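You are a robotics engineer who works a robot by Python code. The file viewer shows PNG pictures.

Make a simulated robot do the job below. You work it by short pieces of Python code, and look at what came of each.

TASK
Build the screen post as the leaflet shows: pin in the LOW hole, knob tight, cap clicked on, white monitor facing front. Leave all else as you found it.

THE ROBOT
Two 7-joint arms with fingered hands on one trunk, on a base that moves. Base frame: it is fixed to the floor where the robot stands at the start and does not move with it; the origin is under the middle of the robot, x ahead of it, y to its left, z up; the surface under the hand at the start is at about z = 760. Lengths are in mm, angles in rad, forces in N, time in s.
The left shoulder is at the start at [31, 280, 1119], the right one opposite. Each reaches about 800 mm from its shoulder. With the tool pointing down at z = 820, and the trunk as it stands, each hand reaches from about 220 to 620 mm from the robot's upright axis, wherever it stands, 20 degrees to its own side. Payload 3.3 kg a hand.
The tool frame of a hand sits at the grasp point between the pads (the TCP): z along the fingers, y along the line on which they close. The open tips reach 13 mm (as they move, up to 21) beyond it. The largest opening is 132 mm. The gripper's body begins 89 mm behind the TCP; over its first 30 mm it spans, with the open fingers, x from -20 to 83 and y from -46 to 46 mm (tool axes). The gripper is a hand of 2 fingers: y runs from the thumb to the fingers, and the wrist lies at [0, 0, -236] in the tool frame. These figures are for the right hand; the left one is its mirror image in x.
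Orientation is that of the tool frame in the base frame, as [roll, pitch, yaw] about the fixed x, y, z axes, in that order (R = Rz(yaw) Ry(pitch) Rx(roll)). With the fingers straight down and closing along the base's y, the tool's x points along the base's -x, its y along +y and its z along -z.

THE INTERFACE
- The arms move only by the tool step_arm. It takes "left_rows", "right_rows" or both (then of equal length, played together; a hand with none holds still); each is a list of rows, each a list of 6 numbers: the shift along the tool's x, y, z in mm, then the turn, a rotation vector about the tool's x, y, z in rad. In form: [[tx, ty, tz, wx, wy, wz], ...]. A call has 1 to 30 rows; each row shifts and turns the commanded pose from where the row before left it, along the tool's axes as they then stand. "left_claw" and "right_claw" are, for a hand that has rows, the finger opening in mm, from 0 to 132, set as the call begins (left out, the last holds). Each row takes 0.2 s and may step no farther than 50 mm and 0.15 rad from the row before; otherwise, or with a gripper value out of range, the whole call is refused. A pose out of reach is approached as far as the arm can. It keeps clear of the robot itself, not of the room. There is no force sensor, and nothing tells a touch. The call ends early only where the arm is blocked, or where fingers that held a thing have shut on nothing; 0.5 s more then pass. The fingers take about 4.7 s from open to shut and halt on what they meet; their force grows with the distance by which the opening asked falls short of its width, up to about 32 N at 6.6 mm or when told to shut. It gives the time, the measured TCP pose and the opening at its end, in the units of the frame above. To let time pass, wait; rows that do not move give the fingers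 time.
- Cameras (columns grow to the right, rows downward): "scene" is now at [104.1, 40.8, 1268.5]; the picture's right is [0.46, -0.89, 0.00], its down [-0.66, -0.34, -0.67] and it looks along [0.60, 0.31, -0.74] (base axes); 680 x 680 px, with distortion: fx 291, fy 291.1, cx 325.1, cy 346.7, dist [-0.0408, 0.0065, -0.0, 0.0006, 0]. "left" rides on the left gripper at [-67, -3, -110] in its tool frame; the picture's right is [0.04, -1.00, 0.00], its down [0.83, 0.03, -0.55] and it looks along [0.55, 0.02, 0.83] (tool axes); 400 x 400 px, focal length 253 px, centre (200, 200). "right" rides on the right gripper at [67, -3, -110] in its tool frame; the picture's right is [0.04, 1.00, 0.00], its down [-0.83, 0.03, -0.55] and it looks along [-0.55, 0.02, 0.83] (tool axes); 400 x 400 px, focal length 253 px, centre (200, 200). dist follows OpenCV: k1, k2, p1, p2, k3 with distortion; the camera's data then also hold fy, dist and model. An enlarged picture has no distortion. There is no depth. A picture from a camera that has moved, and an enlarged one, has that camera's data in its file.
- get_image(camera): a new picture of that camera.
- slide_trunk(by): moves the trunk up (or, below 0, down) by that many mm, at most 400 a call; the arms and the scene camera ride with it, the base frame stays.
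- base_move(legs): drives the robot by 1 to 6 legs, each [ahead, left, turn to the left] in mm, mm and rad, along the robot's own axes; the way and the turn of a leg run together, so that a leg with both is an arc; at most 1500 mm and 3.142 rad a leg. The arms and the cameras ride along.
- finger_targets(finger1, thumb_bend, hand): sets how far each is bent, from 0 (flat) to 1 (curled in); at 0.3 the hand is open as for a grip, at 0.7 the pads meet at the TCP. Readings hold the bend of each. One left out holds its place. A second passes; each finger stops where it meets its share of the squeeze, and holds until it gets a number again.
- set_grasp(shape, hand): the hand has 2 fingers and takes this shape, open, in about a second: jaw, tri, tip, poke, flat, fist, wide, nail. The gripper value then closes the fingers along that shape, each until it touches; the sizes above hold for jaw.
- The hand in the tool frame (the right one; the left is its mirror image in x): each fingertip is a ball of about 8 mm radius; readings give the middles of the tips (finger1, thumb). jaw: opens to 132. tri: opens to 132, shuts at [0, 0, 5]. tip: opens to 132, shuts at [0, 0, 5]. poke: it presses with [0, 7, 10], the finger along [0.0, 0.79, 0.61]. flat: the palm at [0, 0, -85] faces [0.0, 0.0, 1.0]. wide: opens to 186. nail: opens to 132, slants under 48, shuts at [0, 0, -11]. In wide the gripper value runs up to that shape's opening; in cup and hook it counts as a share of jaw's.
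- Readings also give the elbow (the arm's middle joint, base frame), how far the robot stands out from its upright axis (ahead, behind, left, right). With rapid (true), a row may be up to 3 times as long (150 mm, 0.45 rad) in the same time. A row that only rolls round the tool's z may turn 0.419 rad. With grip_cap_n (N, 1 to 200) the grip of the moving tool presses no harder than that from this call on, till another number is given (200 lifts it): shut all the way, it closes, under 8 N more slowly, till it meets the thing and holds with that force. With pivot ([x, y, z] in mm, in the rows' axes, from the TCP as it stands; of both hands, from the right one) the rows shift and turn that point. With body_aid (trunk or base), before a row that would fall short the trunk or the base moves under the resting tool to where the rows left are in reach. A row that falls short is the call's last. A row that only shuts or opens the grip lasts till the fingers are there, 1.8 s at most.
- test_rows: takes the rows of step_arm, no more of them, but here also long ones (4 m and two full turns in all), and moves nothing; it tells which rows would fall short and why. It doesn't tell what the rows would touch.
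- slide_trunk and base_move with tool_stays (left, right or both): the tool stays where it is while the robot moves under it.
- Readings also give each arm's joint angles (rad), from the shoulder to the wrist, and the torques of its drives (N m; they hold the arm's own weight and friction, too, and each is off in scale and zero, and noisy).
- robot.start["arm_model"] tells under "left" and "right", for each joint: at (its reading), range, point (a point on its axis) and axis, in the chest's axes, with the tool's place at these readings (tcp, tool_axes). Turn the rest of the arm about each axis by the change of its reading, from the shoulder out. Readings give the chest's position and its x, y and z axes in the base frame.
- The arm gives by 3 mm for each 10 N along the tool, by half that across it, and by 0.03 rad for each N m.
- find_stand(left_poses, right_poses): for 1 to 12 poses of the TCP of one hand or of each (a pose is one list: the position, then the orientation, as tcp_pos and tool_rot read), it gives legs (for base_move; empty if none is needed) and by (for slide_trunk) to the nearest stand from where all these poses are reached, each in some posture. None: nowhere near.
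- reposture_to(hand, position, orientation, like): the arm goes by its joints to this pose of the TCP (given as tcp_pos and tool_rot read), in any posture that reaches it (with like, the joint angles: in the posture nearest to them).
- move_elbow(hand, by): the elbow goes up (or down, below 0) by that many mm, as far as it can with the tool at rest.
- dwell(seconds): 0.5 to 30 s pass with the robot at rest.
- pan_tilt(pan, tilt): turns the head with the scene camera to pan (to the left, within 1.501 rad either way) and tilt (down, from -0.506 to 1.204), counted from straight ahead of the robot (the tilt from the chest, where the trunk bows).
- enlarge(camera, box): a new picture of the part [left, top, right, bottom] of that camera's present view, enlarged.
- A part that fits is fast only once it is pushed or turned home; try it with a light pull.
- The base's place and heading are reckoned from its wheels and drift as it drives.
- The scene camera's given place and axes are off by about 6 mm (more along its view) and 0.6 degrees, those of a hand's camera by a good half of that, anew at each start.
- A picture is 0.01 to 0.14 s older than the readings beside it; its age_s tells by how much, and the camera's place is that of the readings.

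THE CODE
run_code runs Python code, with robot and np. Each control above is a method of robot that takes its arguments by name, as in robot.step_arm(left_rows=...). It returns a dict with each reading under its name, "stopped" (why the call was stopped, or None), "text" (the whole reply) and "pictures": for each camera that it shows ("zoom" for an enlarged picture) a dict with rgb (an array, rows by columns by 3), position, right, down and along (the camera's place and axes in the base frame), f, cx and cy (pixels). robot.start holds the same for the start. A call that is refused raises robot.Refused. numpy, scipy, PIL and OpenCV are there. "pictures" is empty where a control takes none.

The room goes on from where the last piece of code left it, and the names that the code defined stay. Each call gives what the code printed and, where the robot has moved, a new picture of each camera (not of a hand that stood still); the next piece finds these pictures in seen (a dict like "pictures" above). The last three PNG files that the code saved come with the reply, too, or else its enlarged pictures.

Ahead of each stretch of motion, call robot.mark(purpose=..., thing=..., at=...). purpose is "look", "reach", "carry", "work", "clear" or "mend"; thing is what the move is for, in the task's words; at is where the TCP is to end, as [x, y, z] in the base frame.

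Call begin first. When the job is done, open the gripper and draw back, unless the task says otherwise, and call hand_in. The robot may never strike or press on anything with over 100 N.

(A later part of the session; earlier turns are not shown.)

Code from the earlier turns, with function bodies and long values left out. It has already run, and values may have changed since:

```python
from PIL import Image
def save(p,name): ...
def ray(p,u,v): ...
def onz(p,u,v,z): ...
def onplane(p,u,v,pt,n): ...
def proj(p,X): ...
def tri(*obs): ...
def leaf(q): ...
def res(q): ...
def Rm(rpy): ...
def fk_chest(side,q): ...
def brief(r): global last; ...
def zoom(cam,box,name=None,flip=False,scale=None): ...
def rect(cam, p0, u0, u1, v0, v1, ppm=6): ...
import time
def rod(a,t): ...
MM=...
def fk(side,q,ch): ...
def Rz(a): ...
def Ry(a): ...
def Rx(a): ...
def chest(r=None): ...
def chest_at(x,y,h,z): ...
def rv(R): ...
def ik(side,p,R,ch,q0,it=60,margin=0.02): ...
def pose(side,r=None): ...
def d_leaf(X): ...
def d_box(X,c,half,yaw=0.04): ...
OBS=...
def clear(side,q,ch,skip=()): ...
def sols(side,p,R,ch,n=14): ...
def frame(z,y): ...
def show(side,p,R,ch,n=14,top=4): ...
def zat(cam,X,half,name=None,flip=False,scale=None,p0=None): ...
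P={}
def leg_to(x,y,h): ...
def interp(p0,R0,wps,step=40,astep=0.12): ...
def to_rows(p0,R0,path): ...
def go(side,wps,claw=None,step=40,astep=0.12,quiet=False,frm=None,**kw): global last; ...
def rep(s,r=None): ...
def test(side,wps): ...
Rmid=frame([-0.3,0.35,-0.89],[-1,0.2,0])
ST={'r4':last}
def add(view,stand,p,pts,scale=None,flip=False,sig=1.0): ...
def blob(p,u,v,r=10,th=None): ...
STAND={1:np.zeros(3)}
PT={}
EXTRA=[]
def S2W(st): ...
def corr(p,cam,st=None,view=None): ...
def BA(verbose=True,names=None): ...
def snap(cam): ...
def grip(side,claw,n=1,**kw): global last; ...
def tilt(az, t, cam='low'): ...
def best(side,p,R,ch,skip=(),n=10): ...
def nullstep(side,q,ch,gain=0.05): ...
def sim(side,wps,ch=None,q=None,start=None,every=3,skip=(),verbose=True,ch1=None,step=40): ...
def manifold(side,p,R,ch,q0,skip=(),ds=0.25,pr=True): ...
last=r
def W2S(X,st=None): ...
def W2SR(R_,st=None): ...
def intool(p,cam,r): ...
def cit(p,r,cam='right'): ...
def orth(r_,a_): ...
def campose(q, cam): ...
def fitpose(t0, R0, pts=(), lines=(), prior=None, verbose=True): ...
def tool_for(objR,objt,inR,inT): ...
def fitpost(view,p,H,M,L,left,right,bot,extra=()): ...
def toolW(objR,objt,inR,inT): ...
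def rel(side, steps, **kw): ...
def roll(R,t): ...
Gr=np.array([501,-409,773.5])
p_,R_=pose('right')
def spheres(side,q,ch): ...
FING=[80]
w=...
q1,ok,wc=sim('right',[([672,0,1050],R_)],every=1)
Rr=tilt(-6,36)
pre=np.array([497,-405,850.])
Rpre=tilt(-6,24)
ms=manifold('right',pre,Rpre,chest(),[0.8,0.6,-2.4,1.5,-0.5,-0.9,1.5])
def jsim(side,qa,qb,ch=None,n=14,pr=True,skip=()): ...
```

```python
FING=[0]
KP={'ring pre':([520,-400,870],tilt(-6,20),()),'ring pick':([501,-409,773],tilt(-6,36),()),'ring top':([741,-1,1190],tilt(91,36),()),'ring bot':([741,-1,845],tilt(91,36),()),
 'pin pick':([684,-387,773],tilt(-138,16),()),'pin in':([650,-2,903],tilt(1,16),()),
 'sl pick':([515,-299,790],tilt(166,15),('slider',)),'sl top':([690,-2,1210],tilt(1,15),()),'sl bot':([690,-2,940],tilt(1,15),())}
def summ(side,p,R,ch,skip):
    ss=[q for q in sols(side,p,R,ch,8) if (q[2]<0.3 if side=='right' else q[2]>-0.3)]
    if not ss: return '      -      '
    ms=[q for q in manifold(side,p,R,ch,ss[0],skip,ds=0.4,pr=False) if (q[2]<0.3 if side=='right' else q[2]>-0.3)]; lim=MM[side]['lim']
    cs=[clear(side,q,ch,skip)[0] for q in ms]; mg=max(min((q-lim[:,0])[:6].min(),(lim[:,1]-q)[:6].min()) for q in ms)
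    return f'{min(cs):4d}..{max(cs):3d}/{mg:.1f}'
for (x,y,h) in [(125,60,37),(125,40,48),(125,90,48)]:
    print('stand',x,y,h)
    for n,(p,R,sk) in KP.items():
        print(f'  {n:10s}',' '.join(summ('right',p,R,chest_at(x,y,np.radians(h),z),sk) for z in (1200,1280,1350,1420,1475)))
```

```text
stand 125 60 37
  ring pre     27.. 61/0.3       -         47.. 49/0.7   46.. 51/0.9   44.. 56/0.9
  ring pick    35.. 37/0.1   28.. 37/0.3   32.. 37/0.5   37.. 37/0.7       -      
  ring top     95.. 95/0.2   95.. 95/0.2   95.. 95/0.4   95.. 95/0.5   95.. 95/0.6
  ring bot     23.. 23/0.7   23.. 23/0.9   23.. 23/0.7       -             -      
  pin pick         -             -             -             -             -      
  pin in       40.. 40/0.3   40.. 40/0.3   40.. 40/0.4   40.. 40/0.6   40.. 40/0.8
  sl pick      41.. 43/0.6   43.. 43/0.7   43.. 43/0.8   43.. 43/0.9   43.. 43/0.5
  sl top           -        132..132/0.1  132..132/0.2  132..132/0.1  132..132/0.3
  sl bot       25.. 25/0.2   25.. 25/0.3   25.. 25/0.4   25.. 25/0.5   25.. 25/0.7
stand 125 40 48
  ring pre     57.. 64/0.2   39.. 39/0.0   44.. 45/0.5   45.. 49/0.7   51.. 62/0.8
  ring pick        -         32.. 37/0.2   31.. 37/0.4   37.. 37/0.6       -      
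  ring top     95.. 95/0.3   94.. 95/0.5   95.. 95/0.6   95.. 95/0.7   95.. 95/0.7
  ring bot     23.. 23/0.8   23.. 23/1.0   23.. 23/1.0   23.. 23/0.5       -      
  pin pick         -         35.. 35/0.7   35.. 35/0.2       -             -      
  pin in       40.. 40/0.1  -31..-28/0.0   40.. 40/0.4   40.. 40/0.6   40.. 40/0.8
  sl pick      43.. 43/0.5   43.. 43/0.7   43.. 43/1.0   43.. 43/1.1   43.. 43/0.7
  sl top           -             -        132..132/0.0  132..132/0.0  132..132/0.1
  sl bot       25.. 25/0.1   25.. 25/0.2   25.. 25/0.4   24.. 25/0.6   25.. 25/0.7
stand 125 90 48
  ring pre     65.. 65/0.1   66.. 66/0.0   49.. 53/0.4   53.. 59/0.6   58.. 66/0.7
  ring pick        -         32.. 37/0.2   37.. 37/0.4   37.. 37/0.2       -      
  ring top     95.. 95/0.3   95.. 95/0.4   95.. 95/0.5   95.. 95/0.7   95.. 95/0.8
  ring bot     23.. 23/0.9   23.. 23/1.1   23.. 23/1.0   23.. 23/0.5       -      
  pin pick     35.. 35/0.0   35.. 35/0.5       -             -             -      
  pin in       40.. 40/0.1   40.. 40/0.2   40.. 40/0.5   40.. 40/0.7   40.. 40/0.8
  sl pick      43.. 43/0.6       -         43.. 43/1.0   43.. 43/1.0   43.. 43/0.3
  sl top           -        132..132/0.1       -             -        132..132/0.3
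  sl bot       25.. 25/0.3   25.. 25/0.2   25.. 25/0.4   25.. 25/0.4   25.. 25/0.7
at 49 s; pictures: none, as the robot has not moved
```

```python
FING=[80]; p_,R_=pose('right')
wA=[([680,0,1035],R_),([670,-120,1040],roll(tilt(-2,40,'up'),30))]
q1,ok,wc=sim('right',wA,every=3)
chD=chest_at(122,42,np.radians(46),1455)
q2,ok,wc=sim('right',[],ch1=chD,q=q1,every=7)
chE=chest_at(122,42,np.radians(46),1390)
wB=[([640,-290,910],roll(tilt(-5,17,'up'),95)),([560,-400,865],roll(tilt(-6,17,'up'),155)),([490,-408,815],tilt(-6,34)),(Gr,Rr)]
q3,ok,wc=sim('right',wB,ch=chE,q=q2,every=2)
wC=[([520,-405,870],tilt(0,30)),([660,-290,1030],tilt(45,32)),([738,-90,1190],tilt(85,36)),([741,-1,1195],tilt(91,36)),([741,-1,840],tilt(91,36))]
q4,ok,wc=sim('right',wC,ch=chE,q=q3,every=3)
```

```text
0 [ 703.   -0. 1011.] True [ 1.04  0.33 -1.9   1.31 -0.96 -1.44 -1.56] elb [ 534. -165. 1305.] (16, 'post', 'fing')
3 [ 677.  -40. 1037.] True [ 0.75  0.56 -1.3   1.65 -1.1  -1.64 -1.69] elb [ 527. -250. 1271.] (16, 'post', 'fing')
6 [ 672. -100. 1039.] True [ 0.37  0.72 -0.73  1.9  -0.99 -1.54 -1.89] elb [ 489. -335. 1248.] (33, 'post', 'fing')
7 [ 670. -120. 1040.] True [ 0.19  0.69 -0.44  1.96 -0.99 -1.5  -1.99] elb [ 460. -353. 1232.] (52, 'post', 'fing')
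worst (15, 'post', 'fing') n 8
0 [ 670. -120. 1040.] True [ 0.15  0.71 -0.41  1.98 -0.99 -1.5  -1.99] elb [ 460. -353. 1234.] (52, 'post', 'fing')
7 [ 670. -120. 1040.] True [-0.11  0.9  -0.27  2.12 -0.92 -1.41 -1.9 ] elb [ 473. -355. 1267.] (52, 'post', 'fing')
14 [ 670. -120. 1040.] True [-0.14  1.39 -0.72  2.23 -0.35 -1.29 -1.79] elb [ 547. -326. 1382.] (52, 'post', 'fing')
worst (52, 'post', 'fing') n 15
0 [ 667. -135.  969.] True [-0.2   1.41 -0.65  2.22 -0.48 -1.24 -1.56] elb [ 547. -329. 1322.] (68, 'post', 'fing')
2 [ 662. -166.  957.] True [-0.27  1.49 -0.65  2.19 -0.48 -1.12 -1.28] elb [ 551. -330. 1344.] (74, 'leaf', 'hand')
4 [ 656. -197.  946.] True [-0.32  1.59 -0.72  2.14 -0.36 -0.97 -1.07] elb [ 557. -329. 1370.] (74, 'leaf', 'hand')
6 [ 651. -228.  934.] True [-0.35  1.67 -0.83  2.08 -0.22 -0.8  -0.89] elb [ 560. -326. 1389.] (69, 'slider', 'fing')
8 [ 645. -259.  922.] True [-0.35  1.71 -0.95  2.   -0.08 -0.61 -0.72] elb [ 561. -325. 1400.] (49, 'slider', 'fing')
10 [ 640. -290.  910.] True [-0.35  1.72 -1.08  1.88  0.03 -0.41 -0.55] elb [ 559. -327. 1403.] (33, 'slider', 'fing')
12 [ 622. -314.  900.] True [-0.35  1.69 -1.21  1.85  0.17 -0.4  -0.36] elb [ 555. -332. 1395.] (23, 'slider', 'fing')
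14 [ 604. -339.  890.] True [-0.35  1.65 -1.32  1.8   0.3  -0.39 -0.17] elb [ 550. -337. 1384.] (14, 'slider', 'fing')
16 [ 587. -363.  880.] True [-0.37  1.6  -1.42  1.74  0.42 -0.36  0.04] elb [ 544. -342. 1370.] (6, 'slider', 'fing')
18 [ 569. -388.  870.] True [-0.4   1.54 -1.5   1.66  0.53 -0.34  0.27] elb [ 536. -348. 1355.] (2, 'slider', 'fing')
20 [ 546. -402.  855.] True [-0.45  1.42 -1.56  1.58  0.71 -0.4   0.42] elb [ 519. -357. 1325.] (10, 'slider', 'fing')
22 [ 518. -405.  835.] True [-0.53  1.22 -1.58  1.46  0.94 -0.51  0.47] elb [ 482. -366. 1281.] (13, 'slider', 'fing')
24 [ 490. -408.  815.] True [-0.59  1.   -1.54  1.28  1.1  -0.59  0.53] elb [ 432. -369. 1239.] (17, 'slider', 'fing')
26 [ 501. -409.  774.] True [-0.54  0.85 -1.5   0.98  0.97 -0.52  0.65] elb [ 404. -353. 1204.] (-5, 'table', 'fing')
worst (-5, 'table', 'fing') n 27
0 [ 507. -408.  806.] True [-0.56  1.   -1.53  1.21  1.03 -0.54  0.57] elb [ 435. -366. 1236.] (14, 'slider', 'fing')
3 [ 540. -389.  893.] True [-0.6   1.36 -1.6   1.63  1.15 -0.46  0.36] elb [ 502. -367. 1318.] (28, 'rwall', 'wrist')
6 [ 600. -339.  961.] True [-0.55  1.67 -1.62  1.81  1.14 -0.24  0.17] elb [ 545. -342. 1390.] (38, 'rwall', 'wrist')
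9 [ 660. -290. 1030.] True [-0.45  1.96 -1.57  1.83  1.01  0.05  0.12] elb [ 563. -307. 1465.] (57, 'rwall', 'wrist')
12 [ 693. -204. 1099.] True [-0.37  2.22 -1.38  1.91  0.83  0.28  0.07] elb [ 557. -268. 1531.] (112, 'rwall', 'wrist')
15 [ 727. -119. 1167.] True [-0.34  2.37 -1.09  1.8   0.7   0.55  0.13] elb [ 548. -237. 1566.] (82, 'post', 'fing')
18 [ 740.  -31. 1193.] True [-0.42  2.42 -0.75  1.72  0.57  0.64  0.19] elb [ 556. -209. 1569.] (19, 'post', 'fing')
21 [ 741.   -1. 1116.] True [-0.67  2.29 -0.49  1.66  0.45  0.51  0.08] elb [ 592. -201. 1516.] (10, 'post', 'fing')
24 [741.  -1. 998.] False [-1.15  1.97  0.13  1.49  0.09  0.45 -0.24] elb [ 610. -238. 1412.] (12, 'post', 'fing')
worst (10, 'post', 'fing') n 29
at 49 s; pictures: none, as the robot has not moved
```

```python
ST['r14']=last
NP=dict(g=0.15,th=0.5)
def nullstep(side,q,ch,gain=None):
    lim=MM[side]['lim']; u=(q-lim.mean(1))/(np.diff(lim,axis=1)[:,0]/2)
    t,T,pts,axs=fk(side,q,ch); J=np.vstack([np.cross(axs,t-pts).T/300,axs.T]); n=np.linalg.svd(J)[2][-1]
    g=-np.sign(u)*np.maximum(np.abs(u)-NP['th'],0)/(1-NP['th'])
    return q+n*np.clip((n@g)*NP['g'],-0.08,0.08)
for g,th in [(0,0.5),(0.15,0.5),(0.1,0.8),(0.05,0.0),(0.3,0.8)]:
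    NP.update(g=g,th=th); print(g,th)
    for a_,b_ in [('r5','r6'),('r6','r7'),('r7','r8'),('r10','r11'),('r11','r12'),('r12','r14')]:
        ch=chest(ST[b_]); qa=np.array(ST[a_]['right_joint angles']); qb=np.array(ST[b_]['right_joint angles'])
        q,ok,_=sim('right',[fk('right',qb,ch)[:2]],ch=ch,q=qa,verbose=False,step=15); print('   ',a_,(q-qb).round(2))
    ch=chest(ST['r4']); qb=np.array(ST['r4']['right_joint angles'])
    q,ok,_=sim('right',[([480,200,1230],Rmid),fk('right',qb,ch)[:2]],ch=ch,q=np.array([2.061,-0.113,-1.545,1.719,-1.461,0.476,1.866]),verbose=False); print('    r3',(q-qb).round(2))
```

```text
0 0.5
    r5 [ 0.03  0.   -0.04  0.    0.    0.    0.  ]
    r6 [ 0.    0.   -0.01  0.    0.    0.    0.  ]
    r7 [-0.  0.  0.  0.  0.  0.  0.]
    r10 [ 0.04 -0.03 -0.06 -0.02 -0.08  0.04  0.12]
    r11 [-0.  0.  0.  0.  0. -0. -0.]
    r12 [ 0. -0. -0. -0. -0.  0.  0.]
    r3 [ 0.3  -0.03 -0.16 -0.04 -0.16 -0.08 -0.05]
0.15 0.5
    r5 [ 0.01  0.   -0.01  0.    0.    0.    0.  ]
    r6 [ 0.01  0.   -0.01  0.    0.01  0.    0.01]
    r7 [ 0.02  0.   -0.02  0.    0.   -0.    0.  ]
    r10 [ 0.03 -0.02 -0.05 -0.02 -0.06  0.03  0.09]
    r11 [-0.01  0.01  0.01  0.01  0.02 -0.01 -0.03]
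    r12 [-0.01  0.02  0.02  0.01  0.04 -0.02 -0.05]
    r3 [ 0.25 -0.03 -0.13 -0.03 -0.13 -0.07 -0.04]
0.1 0.8
    r5 [ 0.03  0.   -0.04  0.    0.    0.    0.  ]
    r6 [ 0.    0.   -0.01  0.    0.    0.    0.  ]
    r7 [-0.  0.  0.  0.  0.  0.  0.]
    r10 [ 0.04 -0.03 -0.07 -0.03 -0.08  0.04  0.13]
    r11 [-0.  0.  0.  0.  0. -0. -0.]
    r12 [ 0. -0. -0. -0. -0.  0.  0.]
    r3 [ 0.29 -0.03 -0.15 -0.04 -0.15 -0.08 -0.05]
0.05 0.0
    r5 [-0.08 -0.    0.09 -0.   -0.01 -0.   -0.01]
    r6 [-0.01 -0.    0.01 -0.   -0.01 -0.   -0.01]
    r7 [-0.04  0.    0.04  0.    0.    0.    0.  ]
    r10 [ 0.04 -0.03 -0.07 -0.03 -0.08  0.04  0.13]
    r11 [-0.    0.    0.    0.    0.01 -0.   -0.01]
    r12 [-0.    0.01  0.01  0.    0.01 -0.   -0.02]
    r3 [ 0.1  -0.01 -0.05 -0.01 -0.06 -0.03 -0.02]
0.3 0.8
    r5 [ 0.03  0.   -0.04  0.    0.    0.    0.  ]
    r6 [ 0.    0.   -0.01  0.    0.    0.    0.  ]
    r7 [-0.  0.  0.  0.  0.  0.  0.]
    r10 [ 0.04 -0.04 -0.07 -0.03 -0.09  0.05  0.14]
    r11 [-0.    0.    0.    0.    0.01 -0.   -0.01]
    r12 [ 0. -0. -0. -0. -0.  0.  0.]
    r3 [ 0.2  -0.02 -0.1  -0.03 -0.11 -0.06 -0.04]
at 49 s; pictures: none, as the robot has not moved
```

```python
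def nullstep(side,q,ch,gain=None):
    lim=MM[side]['lim']
    g=np.maximum(0,0.25-(q-lim[:,0]))/0.25-np.maximum(0,0.25-(lim[:,1]-q))/0.25
    if not g.any(): return q
    t,T,pts,axs=fk(side,q,ch); J=np.vstack([np.cross(axs,t-pts).T/300,axs.T]); n=np.linalg.svd(J)[2][-1]
    return q+n*np.clip((n@g)*0.25,-0.08,0.08)
def ringsim(wA,wB,wC,chD,chE,every=3):
    q1,ok,wc=sim('right',wA,every=every)
    q2,ok,wc=sim('right',[],ch1=chD,q=q1,every=14)
    q3,ok,wc=sim('right',wB,ch=chE,q=q2,every=every)
    q4,ok,wc=sim('right',wC,ch=chE,q=q3,every=every)
wA=[([680,0,1035],R_),([675,-120,1020],roll(tilt(-2,40,'up'),30))]
wB=[([640,-290,925],roll(tilt(-5,17,'up'),95)),([560,-400,885],roll(tilt(-6,17,'up'),155)),([490,-408,815],tilt(-6,34)),(Gr,Rr)]
wC=[([520,-405,870],tilt(0,30)),([660,-270,1000],tilt(40,32)),([738,-90,1190],tilt(85,36)),([741,-1,1195],tilt(91,36)),([741,-1,840],tilt(91,36))]
ringsim(wA,wB,wC,chD,chE)
print('-----'); ringsim(wA,wB,wC,chest_at(122,55,np.radians(37),1455),chest_at(122,55,np.radians(37),1360))
```

```text
0 [ 703.   -0. 1011.] True [ 1.05  0.32 -1.91  1.3  -0.97 -1.43 -1.55] elb [ 534. -164. 1306.] (16, 'post', 'fing')
3 [ 678.  -40. 1030.] True [ 0.79  0.53 -1.36  1.6  -1.22 -1.61 -1.53] elb [ 529. -238. 1274.] (15, 'post', 'fing')
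6 [ 676. -100. 1022.] True [ 0.6   0.74 -1.03  1.79 -1.22 -1.45 -1.47] elb [ 521. -312. 1273.] (31, 'post', 'fing')
7 [ 675. -120. 1020.] True [ 0.55  0.81 -0.96  1.84 -1.21 -1.35 -1.43] elb [ 519. -335. 1280.] (50, 'post', 'fing')
worst (13, 'post', 'fing') n 8
0 [ 675. -120. 1020.] True [ 0.53  0.84 -0.95  1.87 -1.21 -1.35 -1.41] elb [ 521. -334. 1283.] (50, 'post', 'fing')
14 [ 675. -120. 1020.] True [ 0.54  1.4  -1.57  2.15 -0.11 -1.25 -1.83] elb [ 567. -304. 1388.] (50, 'post', 'fing')
worst (50, 'post', 'fing') n 15
0 [ 672. -135.  952.] True [ 0.5   1.43 -1.5   2.15 -0.26 -1.21 -1.6 ] elb [ 565. -309. 1330.] (66, 'post', 'fing')
3 [ 662. -182.  944.] True [ 0.46  1.53 -1.47  2.14 -0.37 -1.03 -1.19] elb [ 558. -325. 1355.] (73, 'leaf', 'hand')
6 [ 653. -228.  936.] True [ 0.41  1.65 -1.52  2.08 -0.28 -0.79 -0.93] elb [ 549. -338. 1384.] (71, 'slider', 'fing')
9 [ 643. -275.  928.] True [ 0.36  1.73 -1.61  1.98 -0.14 -0.51 -0.69] elb [ 541. -346. 1407.] (51, 'slider', 'fing')
12 [ 622. -314.  916.] True [ 0.31  1.74 -1.76  1.9   0.07 -0.4  -0.42] elb [ 538. -349. 1409.] (39, 'slider', 'fing')
15 [ 596. -351.  903.] True [ 0.25  1.69 -1.92  1.84  0.31 -0.36 -0.11] elb [ 538. -349. 1396.] (28, 'slider', 'fing')
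18 [ 569. -388.  889.] True [ 0.17  1.61 -2.08  1.73  0.54 -0.34  0.25] elb [ 538. -348. 1374.] (19, 'slider', 'fing')
21 [ 532. -403.  857.] True [-0.01  1.33 -2.22  1.56  0.96 -0.54  0.53] elb [ 523. -343. 1299.] (13, 'slider', 'fing')
24 [ 490. -408.  815.] True [-0.25  0.98 -2.15  1.24  1.2  -0.82  0.76] elb [ 458. -339. 1216.] (17, 'slider', 'fing')
26 [ 501. -409.  774.] True [-0.27  0.85 -2.08  0.97  1.   -0.79  0.95] elb [ 433. -327. 1190.] (-5, 'table', 'fing')
worst (-5, 'table', 'fing') n 27
0 [ 507. -408.  806.] True [-0.22  0.98 -2.15  1.18  1.12 -0.78  0.81] elb [ 462. -336. 1216.] (14, 'slider', 'fing')
3 [ 543. -382.  892.] True [-0.05  1.33 -2.28  1.62  1.26 -0.55  0.43] elb [ 520. -347. 1301.] (28, 'slider', 'fing')
6 [ 613. -315.  957.] True [ 0.21  1.72 -2.14  1.87  0.91 -0.22  0.1 ] elb [ 532. -354. 1406.] (61, 'rwall', 'wrist')
9 [ 671. -244. 1027.] True [ 0.25  2.   -1.73  1.96  0.46  0.07 -0.05] elb [ 515. -350. 1482.] (98, 'rwall', 'wrist')
12 [ 705. -167. 1109.] True [ 0.18  2.16 -1.29  1.96  0.19  0.36 -0.09] elb [ 508. -329. 1529.] (123, 'rwall', 'upper')
15 [ 738.  -90. 1190.] True [ 0.01  2.21 -0.82  1.76  0.04  0.71 -0.11] elb [ 524. -296. 1548.] (58, 'post', 'fing')
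18 [ 741.   -1. 1195.] True [-0.27  2.22 -0.41  1.73 -0.02  0.67 -0.03] elb [ 556. -255. 1543.] (18, 'post', 'fing')
21 [ 741.   -1. 1077.] True [-0.71  2.05 -0.2   1.63  0.06  0.5  -0.16] elb [ 597. -244. 1470.] (10, 'post', 'fing')
23 [741.  -1. 998.] False [-1.15  2.09 -0.07  1.48  0.34  0.43 -0.09] elb [ 617. -212. 1423.] (12, 'post', 'fing')
worst (10, 'post', 'fing') n 28
-----
0 [ 703.   -0. 1011.] True [ 1.05  0.32 -1.91  1.3  -0.97 -1.43 -1.55] elb [ 534. -164. 1306.] (16, 'post', 'fing')
3 [ 678.  -40. 1030.] True [ 0.79  0.53 -1.36  1.6  -1.22 -1.61 -1.53] elb [ 529. -238. 1274.] (15, 'post', 'fing')
6 [ 676. -100. 1022.] True [ 0.6   0.74 -1.03  1.79 -1.22 -1.45 -1.47] elb [ 521. -312. 1273.] (31, 'post', 'fing')
7 [ 675. -120. 1020.] True [ 0.55  0.81 -0.96  1.84 -1.21 -1.35 -1.43] elb [ 519. -335. 1280.] (50, 'post', 'fing')
worst (13, 'post', 'fing') n 8
0 [ 675. -120. 1020.] True [ 0.55  0.84 -0.97  1.86 -1.19 -1.34 -1.43] elb [ 520. -335. 1284.] (50, 'post', 'fing')
14 [ 675. -120. 1020.] True [ 0.62  1.25 -1.41  2.05 -0.45 -1.2  -1.77] elb [ 524. -326. 1361.] (50, 'post', 'fing')
worst (50, 'post', 'fing') n 15
0 [ 672. -135.  925.] True [ 0.58  1.28 -1.33  2.06 -0.59 -1.16 -1.57] elb [ 521. -332. 1271.] (48, 'leaf', 'wrist')
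3 [ 662. -182.  925.] True [ 0.53  1.39 -1.25  2.07 -0.73 -0.99 -1.16] elb [ 513. -352. 1296.] (62, 'leaf', 'hand')
6 [ 653. -228.  925.] True [ 0.49  1.54 -1.25  2.05 -0.67 -0.76 -0.91] elb [ 500. -373. 1332.] (63, 'slider', 'fing')
9 [ 643. -275.  925.] True [ 0.44  1.68 -1.3   1.97 -0.53 -0.48 -0.7 ] elb [ 485. -386. 1366.] (49, 'slider', 'fing')
12 [ 622. -314.  916.] True [ 0.39  1.75 -1.44  1.93 -0.32 -0.37 -0.46] elb [ 476. -392. 1384.] (39, 'slider', 'fing')
15 [ 596. -351.  903.] True [ 0.34  1.77 -1.61  1.9  -0.08 -0.33 -0.18] elb [ 471. -395. 1388.] (28, 'slider', 'fing')
18 [ 569. -388.  889.] True [ 0.3   1.76 -1.78  1.84  0.14 -0.28  0.12] elb [ 470. -397. 1383.] (19, 'slider', 'fing')
21 [ 532. -403.  857.] True [ 0.19  1.56 -2.06  1.75  0.65 -0.42  0.33] elb [ 474. -393. 1330.] (13, 'slider', 'fing')
24 [ 490. -408.  815.] True [-0.05  1.19 -2.16  1.49  1.15 -0.68  0.52] elb [ 446. -378. 1231.] (17, 'slider', 'fing')
26 [ 501. -409.  774.] True [-0.07  1.06 -2.11  1.24  1.04 -0.7   0.68] elb [ 431. -364. 1197.] (-5, 'table', 'fing')
worst (-5, 'table', 'fing') n 27
0 [ 507. -408.  806.] True [-0.01  1.19 -2.16  1.43  1.07 -0.64  0.56] elb [ 450. -375. 1230.] (14, 'slider', 'fing')
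3 [ 543. -382.  892.] True [ 0.2   1.6  -2.15  1.82  0.91 -0.39  0.27] elb [ 471. -396. 1341.] (28, 'slider', 'fing')
6 [ 613. -315.  957.] True [ 0.33  1.89 -1.82  1.97  0.45 -0.15  0.05] elb [ 455. -401. 1418.] (52, 'rwall', 'upper')
9 [ 671. -244. 1027.] True [ 0.35  2.01 -1.37  1.97  0.03  0.12 -0.05] elb [ 448. -393. 1453.] (60, 'rwall', 'upper')
12 [ 705. -167. 1109.] True [ 0.26  2.02 -0.85  1.88 -0.3   0.42 -0.15] elb [ 460. -379. 1469.] (74, 'rwall', 'upper')
15 [ 738.  -90. 1190.] True [-0.21  2.06 -0.15  1.6  -0.49  0.78 -0.28] elb [ 505. -329. 1485.] (58, 'post', 'fing')
18 [ 741.   -1. 1195.] True [-0.56  2.19  0.18  1.54 -0.37  0.78 -0.15] elb [ 538. -273. 1493.] (18, 'post', 'fing')
21 [ 741.   -1. 1077.] True [-0.94  2.14  0.26  1.5  -0.16  0.6  -0.2 ] elb [ 568. -260. 1434.] (10, 'post', 'fing')
23 [741.  -1. 998.] False [-1.15  2.32 -0.04  1.41  0.41  0.54  0.04] elb [ 587. -211. 1415.] (19, 'post', 'fing')
worst (10, 'post', 'fing') n 28
at 49 s; pictures: none, as the robot has not moved
```

```python
robot.mark(purpose="clear", thing="post", at=[675,-120,1020])
grip('right',80)
p_,R_=pose('right')
go('right',[([678,0,1035],R_,25)])
ST['r15']=last; P['r15']=zoom('right',[110,160,290,340],'a.png',scale=2)
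robot.mark(purpose="reach", thing="blue cable ring", at=[501,-409,773])
go('right',[([672,-120,1020],roll(tilt(-2,40,'up'),30))],astep=0.14)
P['s16']=zoom('scene',[245,275,370,400],'b.png')
```

```text
stop None w 79.9 [[-0.1, 48.2, 5.6], [-0.5, -49.1, 5.1]] [0.46, 0.46]
right t 51.4 [ 678.1    1.5 1034. ] [-3.139, -1.072, 0.019] err [ 0.1  1.5 -1. ] [0.001 0.004 0.004] w 80.3 elb [525.7, -192.0, 1280.1] 
   q [0.894, 0.386, -1.546, 1.454, -1.208, -1.656, -1.585] tq [11.77, -0.55, 4.58, 2.01, 0.05, -0.58, -0.04] chest [118.7, -38.1, 1453.5] (31, 'post', 'fing')
right t 53.5 [ 671.4 -121.3 1021. ] [-2.736, -0.598, -0.686] err [-0.6 -1.3  1. ] [ 0.001 -0.01  -0.001] w 80.3 elb [499.3, -348.1, 1260.9] 
   q [0.407, 0.789, -0.78, 1.89, -1.147, -1.424, -1.588] tq [7.97, 5.6, 4.61, 3.73, 0.3, -0.38, -0.05] chest [119.7, -39.2, 1453.4] (55, 'post', 'fing')
at 54 s; pictures: scene, right, a.png, b.png
```

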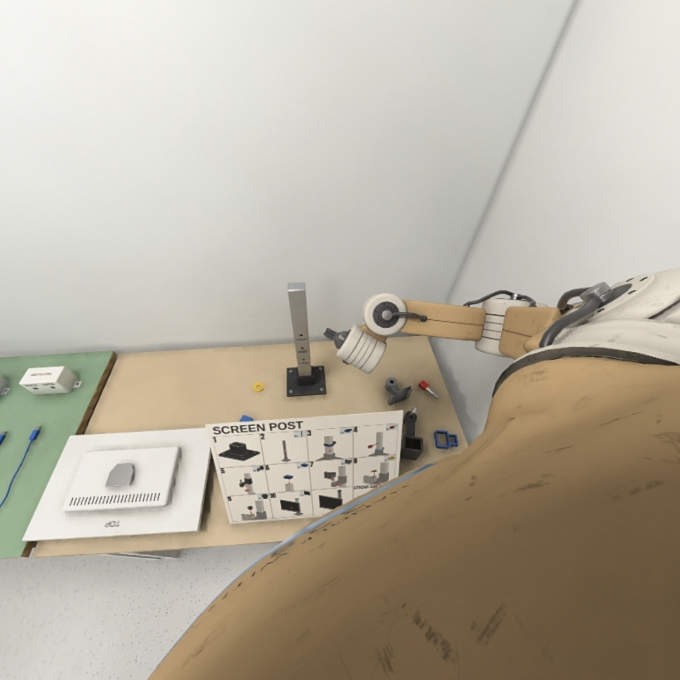

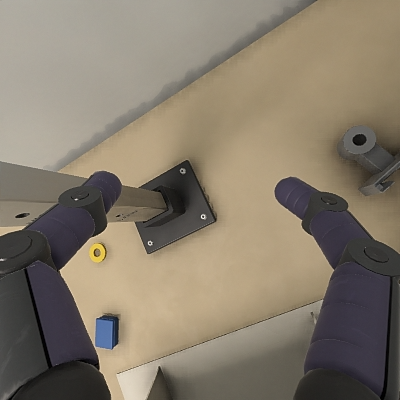

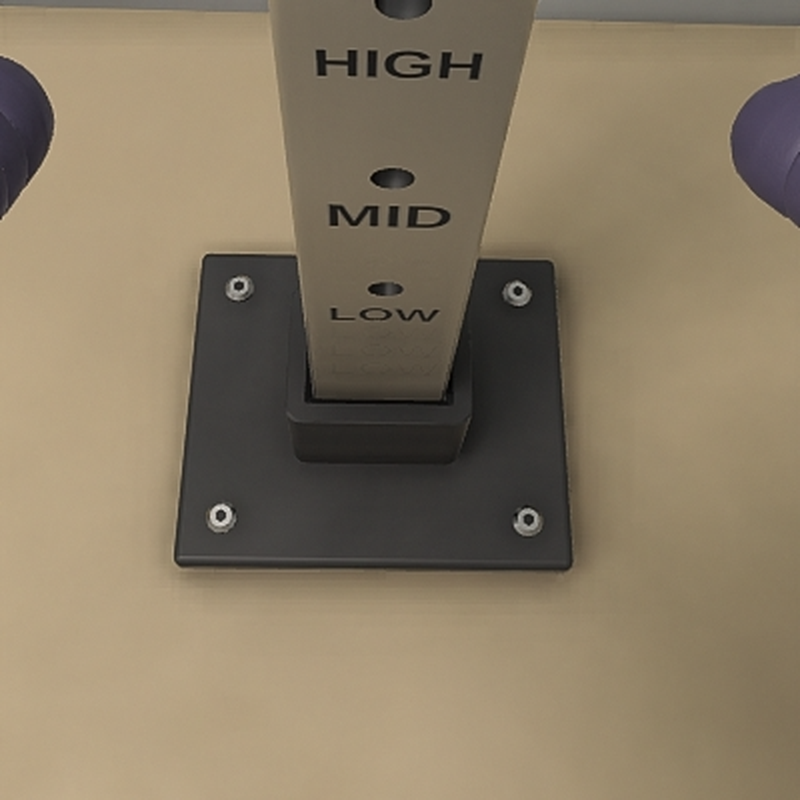

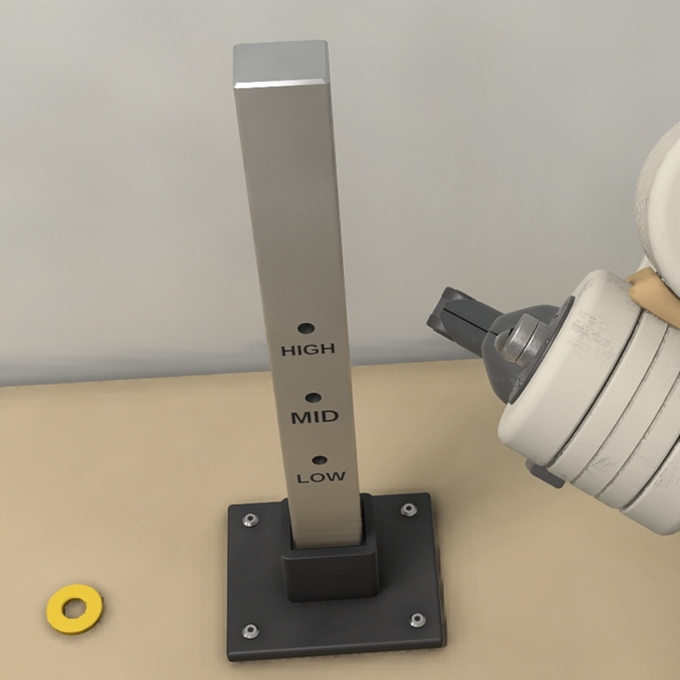

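```python
ST['r16']=last
P['r16_foot']=zoom('right',[105,145,225,265],'a.png',scale=2)
P['r16_head']=zoom('right',[320,118,400,198],'b.png',scale=2)
P['r16_cap']=zoom('right',[45,237,160,352],'c.png',scale=2)
add('r15',2,P['r15'],dict(BL=(239,286),BR=(517.5,291),FL=(220.5,515),FR=(528.5,519.5),hM=(392.5,178.5),hL=(385.5,289)))
add('s16',2,P['s16'],dict(BL=(250,519),BR=(409,508),FL=(250.5,630),FR=(418,619),W=(74.5,608),hH=(305.5,328.5),hM=(313,398),hL=(319.5,460.5)))
L=leg_to(121,42,np.radians(46)); print(L)
r=robot.base_move(legs=[L],tool_stays='right'); brief(r)
```

```text
[57.1870865372967, 62.89326416497268, 0.16285145591739159]
stopped: None t 56.2
left [-197.1, 586.4, 1275.9] [-3.14, -0.001, -2.342] w 131.8 elb [-8.5, 506.7, 1583.9] 
   q [2.066, 0.382, 1.354, 1.824, 1.464, 0.447, -2.279] tq [9.67, -3.76, -4.38, -1.36, 0.05, -0.05, -0.01]
right [671.6, -123.0, 1023.2] [-2.74, -0.597, -0.685] w 80.3 elb [563.2, -310.1, 1389.1] 
   q [0.482, 1.405, -1.538, 2.171, 0.024, -1.271, -1.943] tq [3.82, 8.46, 3.57, 2.54, 0.49, -0.24, -0.14]
base [125.4, 44.3, 0.797] chest [120.5, 43.1, 1453.4] [0.6973, 0.7167, -0.0021] trunk [-736.0, 25.0] out [325.0, 295.0, 689.0, 627.0]
at 56 s; pictures: scene, left, a.png, b.png, c.png
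```

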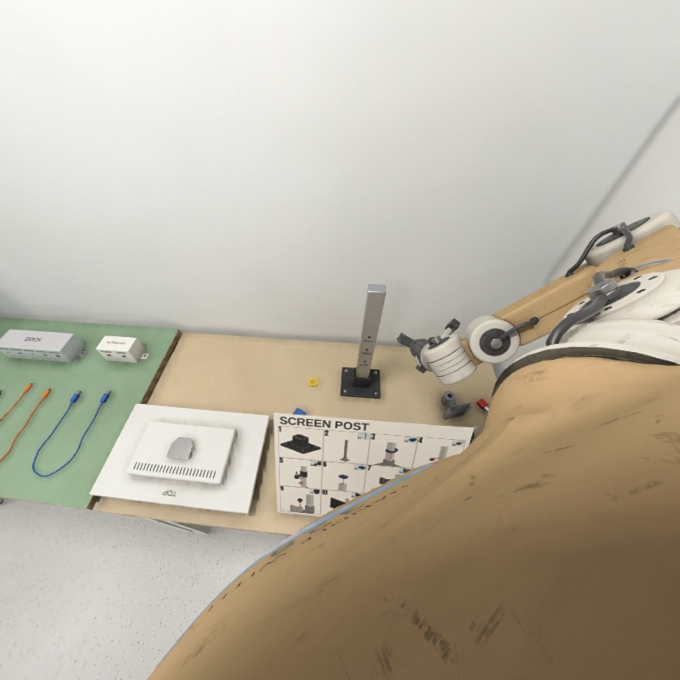

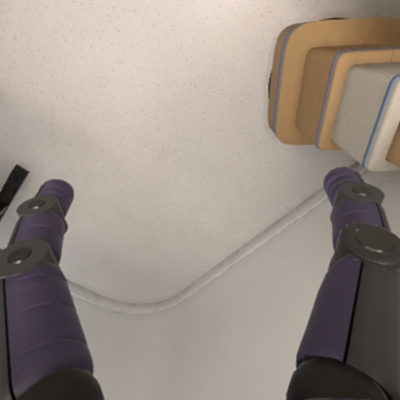

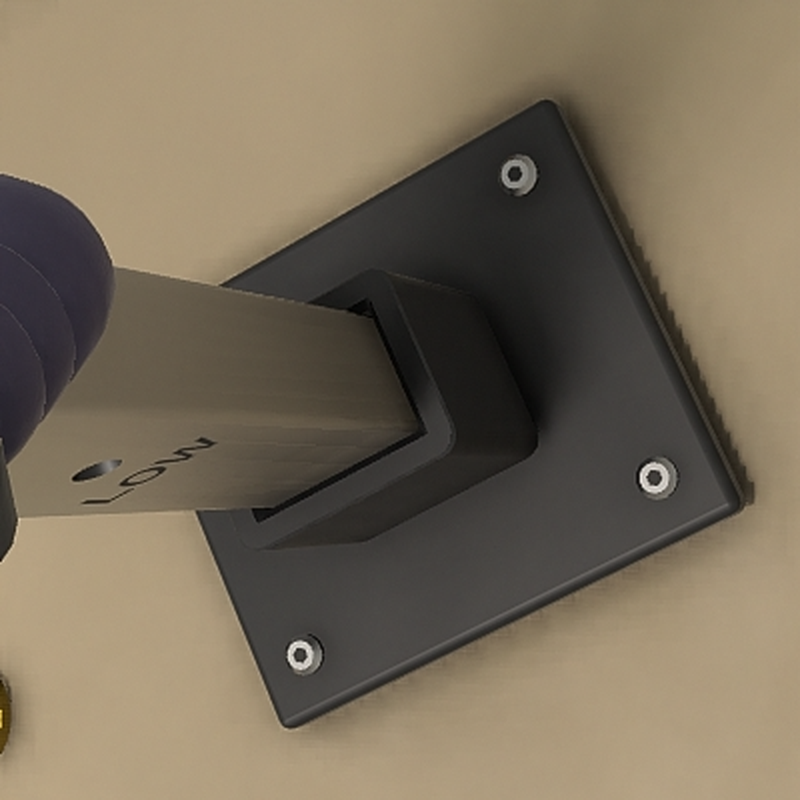

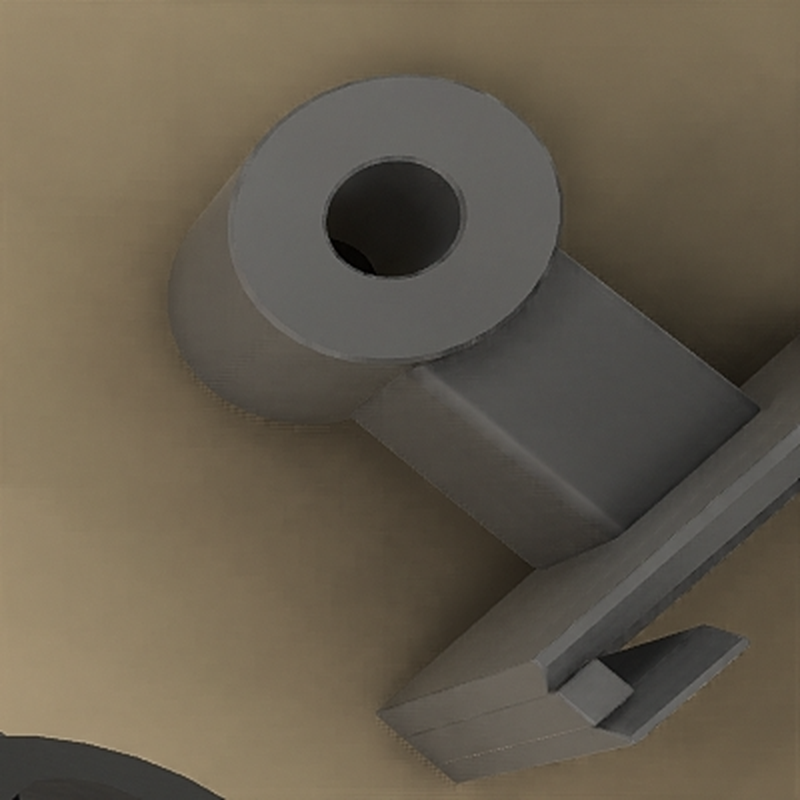

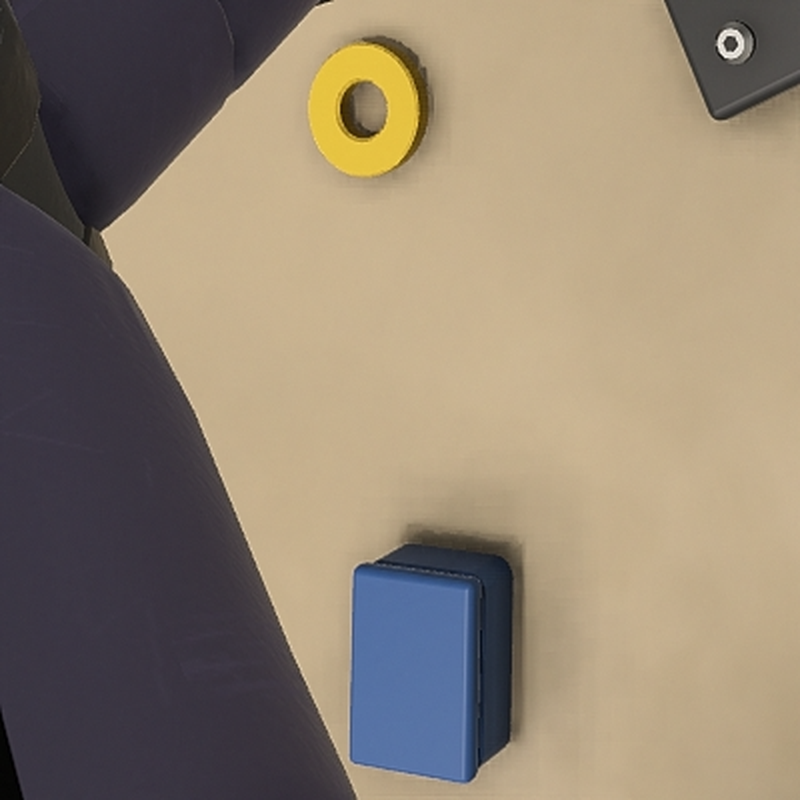

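```python
from scipy import ndimage as ndi
add('r16',2,P['r16_foot'],dict(BR=(515,174),FR=(654.5,477.5),FL=(300.5,655),hL=(97,471),kBR=(366,297),kFR=(427,433),kFL=(258,523)))
add('r16',2,P['r16_head'],dict(hub=(394.5,217)),sig=1.5)
add('r16',2,P['r16_cap'],dict(W=(362,109)))
def find_screw(p,X):
    uv=proj(p,X); rad=p['f']/((X-p['position'])@p['along'])*11
    g=ndi.gaussian_filter(p['rgb'].astype(float).mean(2),0.6); H,W=g.shape
    if not(rad*.5<uv[0]<W-rad*.5 and rad*.5<uv[1]<H-rad*.5): return None
    u0,v0=int(max(uv[0]-rad,0)),int(max(uv[1]-rad,0)); s=g[v0:int(uv[1]+rad),u0:int(uv[0]+rad)]; mm=rad/11; res=[]
    for th in np.linspace(s.min(),s.max(),24)[2:-1]:
        m=s>th; h=ndi.binary_fill_holes(m)&~m; lb,n=ndi.label(h)
        for i in range(1,n+1):
            ar=(lb==i).sum()/mm**2
            if 3.5<ar<16: yy,xx=np.nonzero(lb==i); res.append((xx.mean()+u0+.5,yy.mean()+v0+.5))
    if len(res)<2: return None
    res=np.array(res); m=np.median(res,0)
    return m if np.median(np.linalg.norm(res-m,axis=1))<0.3*mm else None
def find_washer(p,X):
    uv=proj(p,X); rad=p['f']/((X-p['position'])@p['along'])*28; im=p['rgb'].astype(float); H,W,_=im.shape
    if not(rad*.6<uv[0]<W-rad*.6 and rad*.6<uv[1]<H-rad*.6): return None
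    m=(im[...,0]-im[...,2]>0.55*im[...,0])&(im[...,0]>150)&(im[...,1]>0.7*im[...,0]); m=ndi.binary_opening(m)
    f=ndi.binary_fill_holes(m)
    if (f&~m).sum()<20: return None
    yy,xx=np.nonzero(f); return np.array([xx.mean()+.5,yy.mean()+.5])
def auto(view,st,names=('FL','FR','BL','BR','W')):
    cam={'r':'right','s':'scene','l':'left'}[view[0]]; p0=snap(cam); q0=corr(p0,cam,st); W=p0['rgb'].shape[0]; got={}
    for n in names:
        X=PT[n]
        if (X-q0['position'])@q0['along']<30: continue
        u,v=proj(q0,X)
        if not(3<u<W-3 and 3<v<W-3): continue
        h=57 if cam=='scene' else 45; u=min(max(round(u),h),W-h); v=min(max(round(v),h),W-h)
        p=zoom(cam,[u-h,v-h,u+h,v+h]); q=corr(p,cam,st)
        m=(find_washer if n=='W' else find_screw)(q,X)
        if m is not None: add(view,st,p,{n:tuple(m)},scale=1,sig=0.8); got[n]=((m-proj(q,X))/q['f']*((X-q['position'])@q['along'])).round(1)
    print(view,'found (mm off)',got); Image.new('RGB',(8,8)).save('z.png')
CUR=3; STAND[3]=STAND[2].copy(); ST['r17']=last
auto('r17',3); auto('s17',3)
t0=time.time(); BA(names=['hL','hM','hH','hub','FL']); print(time.time()-t0)
P['s17']=zoom('scene',[305,275,430,400],'a.png')
```

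```text
r17 found (mm off) {'FL': array([0.7, 0.4]), 'FR': array([0.7, 0.6]), 'BR': array([0.7, 0.5]), 'W': array([1.1, 0.8])}
s17 found (mm off) {'FL': array([ 2. , -0.5]), 'FR': array([ 2. , -0.3]), 'BL': array([ 2.4, -0.3]), 'BR': array([ 2.1, -0.4]), 'W': array([1.8, 0.2])}
right [-0.807 -1.885 -0.751  0.003  0.004  0.005]
scene [-0.033 -2.791  0.903  0.     0.002  0.007]
left [-0.  0.  0. -0. -0.  0.]
{1: array([0., 0., 0.]), 0: array([ 0.027, -8.658, -0.015]), 2: array([ 0.713, -2.13 , -0.002]), 3: array([ 1.607, -1.717, -0.003])}
FL [688.6  48.8 773.1] [0.5 0.5 0.6]
hH [913.7  14.6 785.7] [0.6 1.  0.6]
hL [715.6  -0.6 904.7] [0.7 0.6 1. ]
hM [714.6  -0.5 961.4] [2.3 0.6 3.7]
hub [ 691.7 -277.7  796.7] [1.  0.9 1.1]
rms 0.45 []
4.136590242385864
at 56 s; pictures: z.png, a.png
```

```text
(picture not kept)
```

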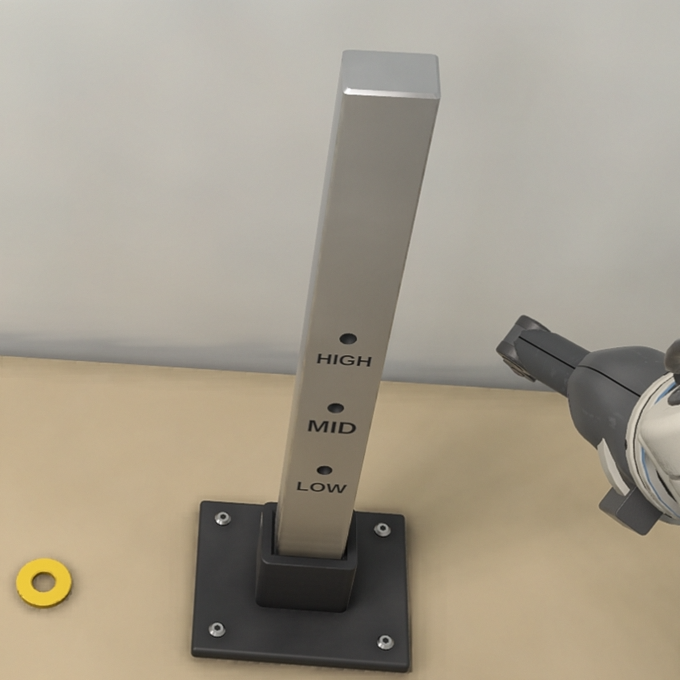

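```python
add('s17',3,P['s17'],dict(hH=(348,339),hM=(335.5,408),hL=(324.5,470.5),top=(389.5,71.5))); add('s16',2,P['s16'],dict(top=(280,61))); PT['hH']=np.array([715.6,-0.6,1014.7]); PT['top']=np.array([729.7,-0.6,1171.])
EXTRA.append(lambda:np.concatenate([PT['hH']-2*PT['hM']+PT['hL'],[(PT['hH']-PT['hL'])[2]-110]])/0.2)
EXTRA.append(lambda:(PT['top']-np.mean([PT[n] for n in('FL','FR','BL','BR')],0))[:2]/1.5)
robot.mark(purpose="reach", thing="blue cable ring", at=[501,-409,773])
r=robot.slide_trunk(by=-60); last=r; rep('right')
wB=[([640,-290,935],roll(tilt(-5,17,'up'),95)),([540,-398,895],roll(tilt(-6,14,'up'),160))]
q1,ok,wc=sim('right',wB+[([490,-408,815],tilt(-6,34)),(Gr,Rr)],every=3)
if ok: go('right',wB,astep=0.14)
```

```text
right t 57.5 [ 672.1 -124.5  963.4] [-2.74, -0.597, -0.685] err [  0.1  -4.5 -56.6] [-0.001 -0.007 -0.002] w 80.3 elb [559.2, -314.0, 1321.8] 
   q [0.358, 1.405, -1.412, 2.173, 0.063, -1.269, -1.997] tq [3.78, 8.99, 3.4, 2.3, 0.51, -0.16, -0.13] chest [121.6, 43.9, 1394.8] (56, 'post', 'fing')
0 [ 669. -140.  962.] True [ 0.3   1.43 -1.29  2.17 -0.2  -1.23 -1.68] elb [ 559. -321. 1333.] (70, 'leaf', 'hand')
3 [ 661. -185.  954.] True [ 0.25  1.54 -1.24  2.16 -0.4  -1.05 -1.18] elb [ 556. -331. 1361.] (75, 'leaf', 'hand')
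6 [ 652. -230.  946.] True [ 0.2   1.66 -1.3   2.1  -0.29 -0.8  -0.9 ] elb [ 551. -340. 1393.] (75, 'leaf', 'palm')
9 [ 643. -275.  938.] True [ 0.15  1.75 -1.4   2.   -0.13 -0.52 -0.66] elb [ 546. -344. 1418.] (61, 'slider', 'fing')
12 [ 620. -312.  927.] True [ 0.1   1.76 -1.55  1.94  0.06 -0.41 -0.39] elb [ 543. -346. 1421.] (50, 'slider', 'fing')
15 [ 590. -344.  915.] True [ 0.05  1.72 -1.7   1.9   0.26 -0.38 -0.1 ] elb [ 542. -348. 1411.] (41, 'slider', 'fing')
18 [ 560. -376.  903.] True [-0.01  1.66 -1.84  1.82  0.45 -0.34  0.21] elb [ 540. -351. 1393.] (32, 'slider', 'fing')
21 [ 530. -400.  879.] True [-0.1   1.49 -1.98  1.7   0.76 -0.41  0.48] elb [ 531. -354. 1346.] (21, 'slider', 'fing')
24 [ 500. -406.  831.] True [-0.28  1.11 -1.99  1.39  1.11 -0.68  0.62] elb [ 477. -354. 1252.] (17, 'slider', 'fing')
27 [ 501. -409.  774.] True [-0.34  0.85 -1.9   0.95  0.99 -0.71  0.86] elb [ 423. -338. 1196.] (-5, 'table', 'fing')
worst (-5, 'table', 'fing') n 28
right t 62.0 [ 538.6 -396.8  893.7] [-3.057, 0.227, -2.889] err [-1.4  1.2 -1.3] [-0.     0.002 -0.001] w 80.3 elb [535.3, -349.4, 1376.2] 
   q [-0.065, 1.599, -1.915, 1.751, 0.585, -0.314, 0.449] tq [-1.8, 13.24, -1.44, 0.02, 0.13, -0.15, -0.15] chest [121.1, 42.0, 1392.8] (30, 'slider', 'fing')
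at 62 s; pictures: scene, right, left
```

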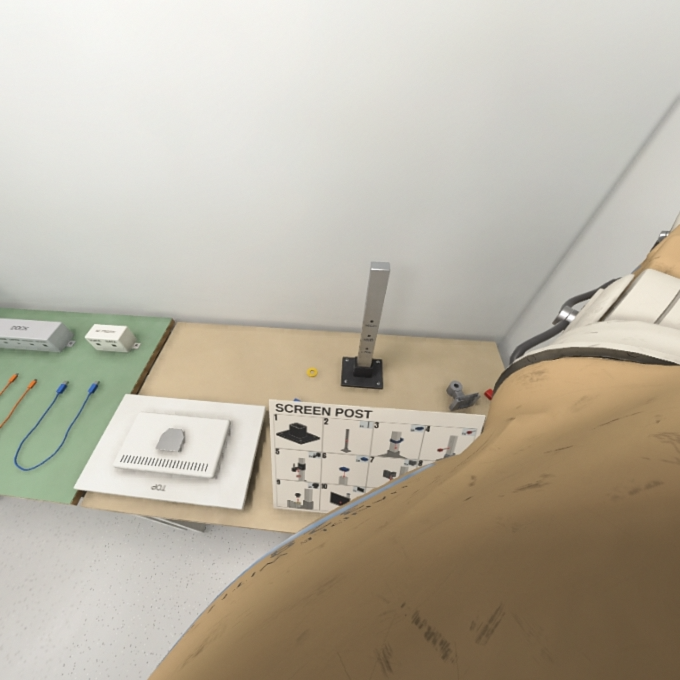

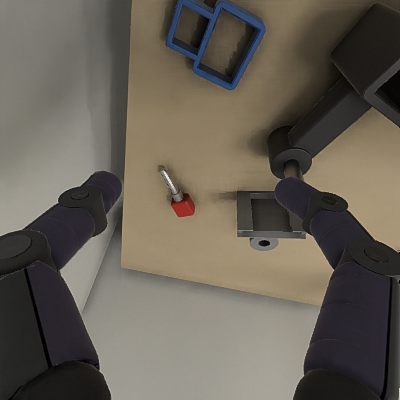

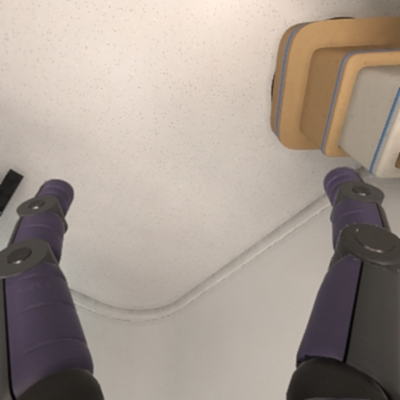

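```python
ST['r18']=last; r18=seen['right']
def zoom(cam,box,name=None,flip=False,scale=None,gam=1.0):
    p=robot.enlarge(camera=cam, box=[int(b) for b in box])['pictures']['zoom']
    if name: showp(p,name,flip,scale,gam)
    return p
def showp(p,name,flip=False,scale=None,gam=1.0):
    im=p['rgb'][::-1,::-1] if flip else p['rgb']
    if gam!=1: im=(255*(im/255.)**gam).astype(np.uint8)
    im=Image.fromarray(np.ascontiguousarray(im))
    if scale: im=im.resize((int(im.width*scale),int(im.height*scale)),Image.LANCZOS)
    im.save(name)
P['r18_ring']=zoom('right',[162,0,272,110],'a.png',scale=2,gam=0.7)
P['r18_pin']=zoom('right',[143,158,209,224],'b.png',scale=2,gam=0.7)
P['r18_head']=zoom('right',[228,175,312,259],'c.png',scale=2,gam=0.7)
P['r18_sl']=zoom('right',[215,0,400,185])
```

```text
at 62 s; pictures: a.png, b.png, c.png
```

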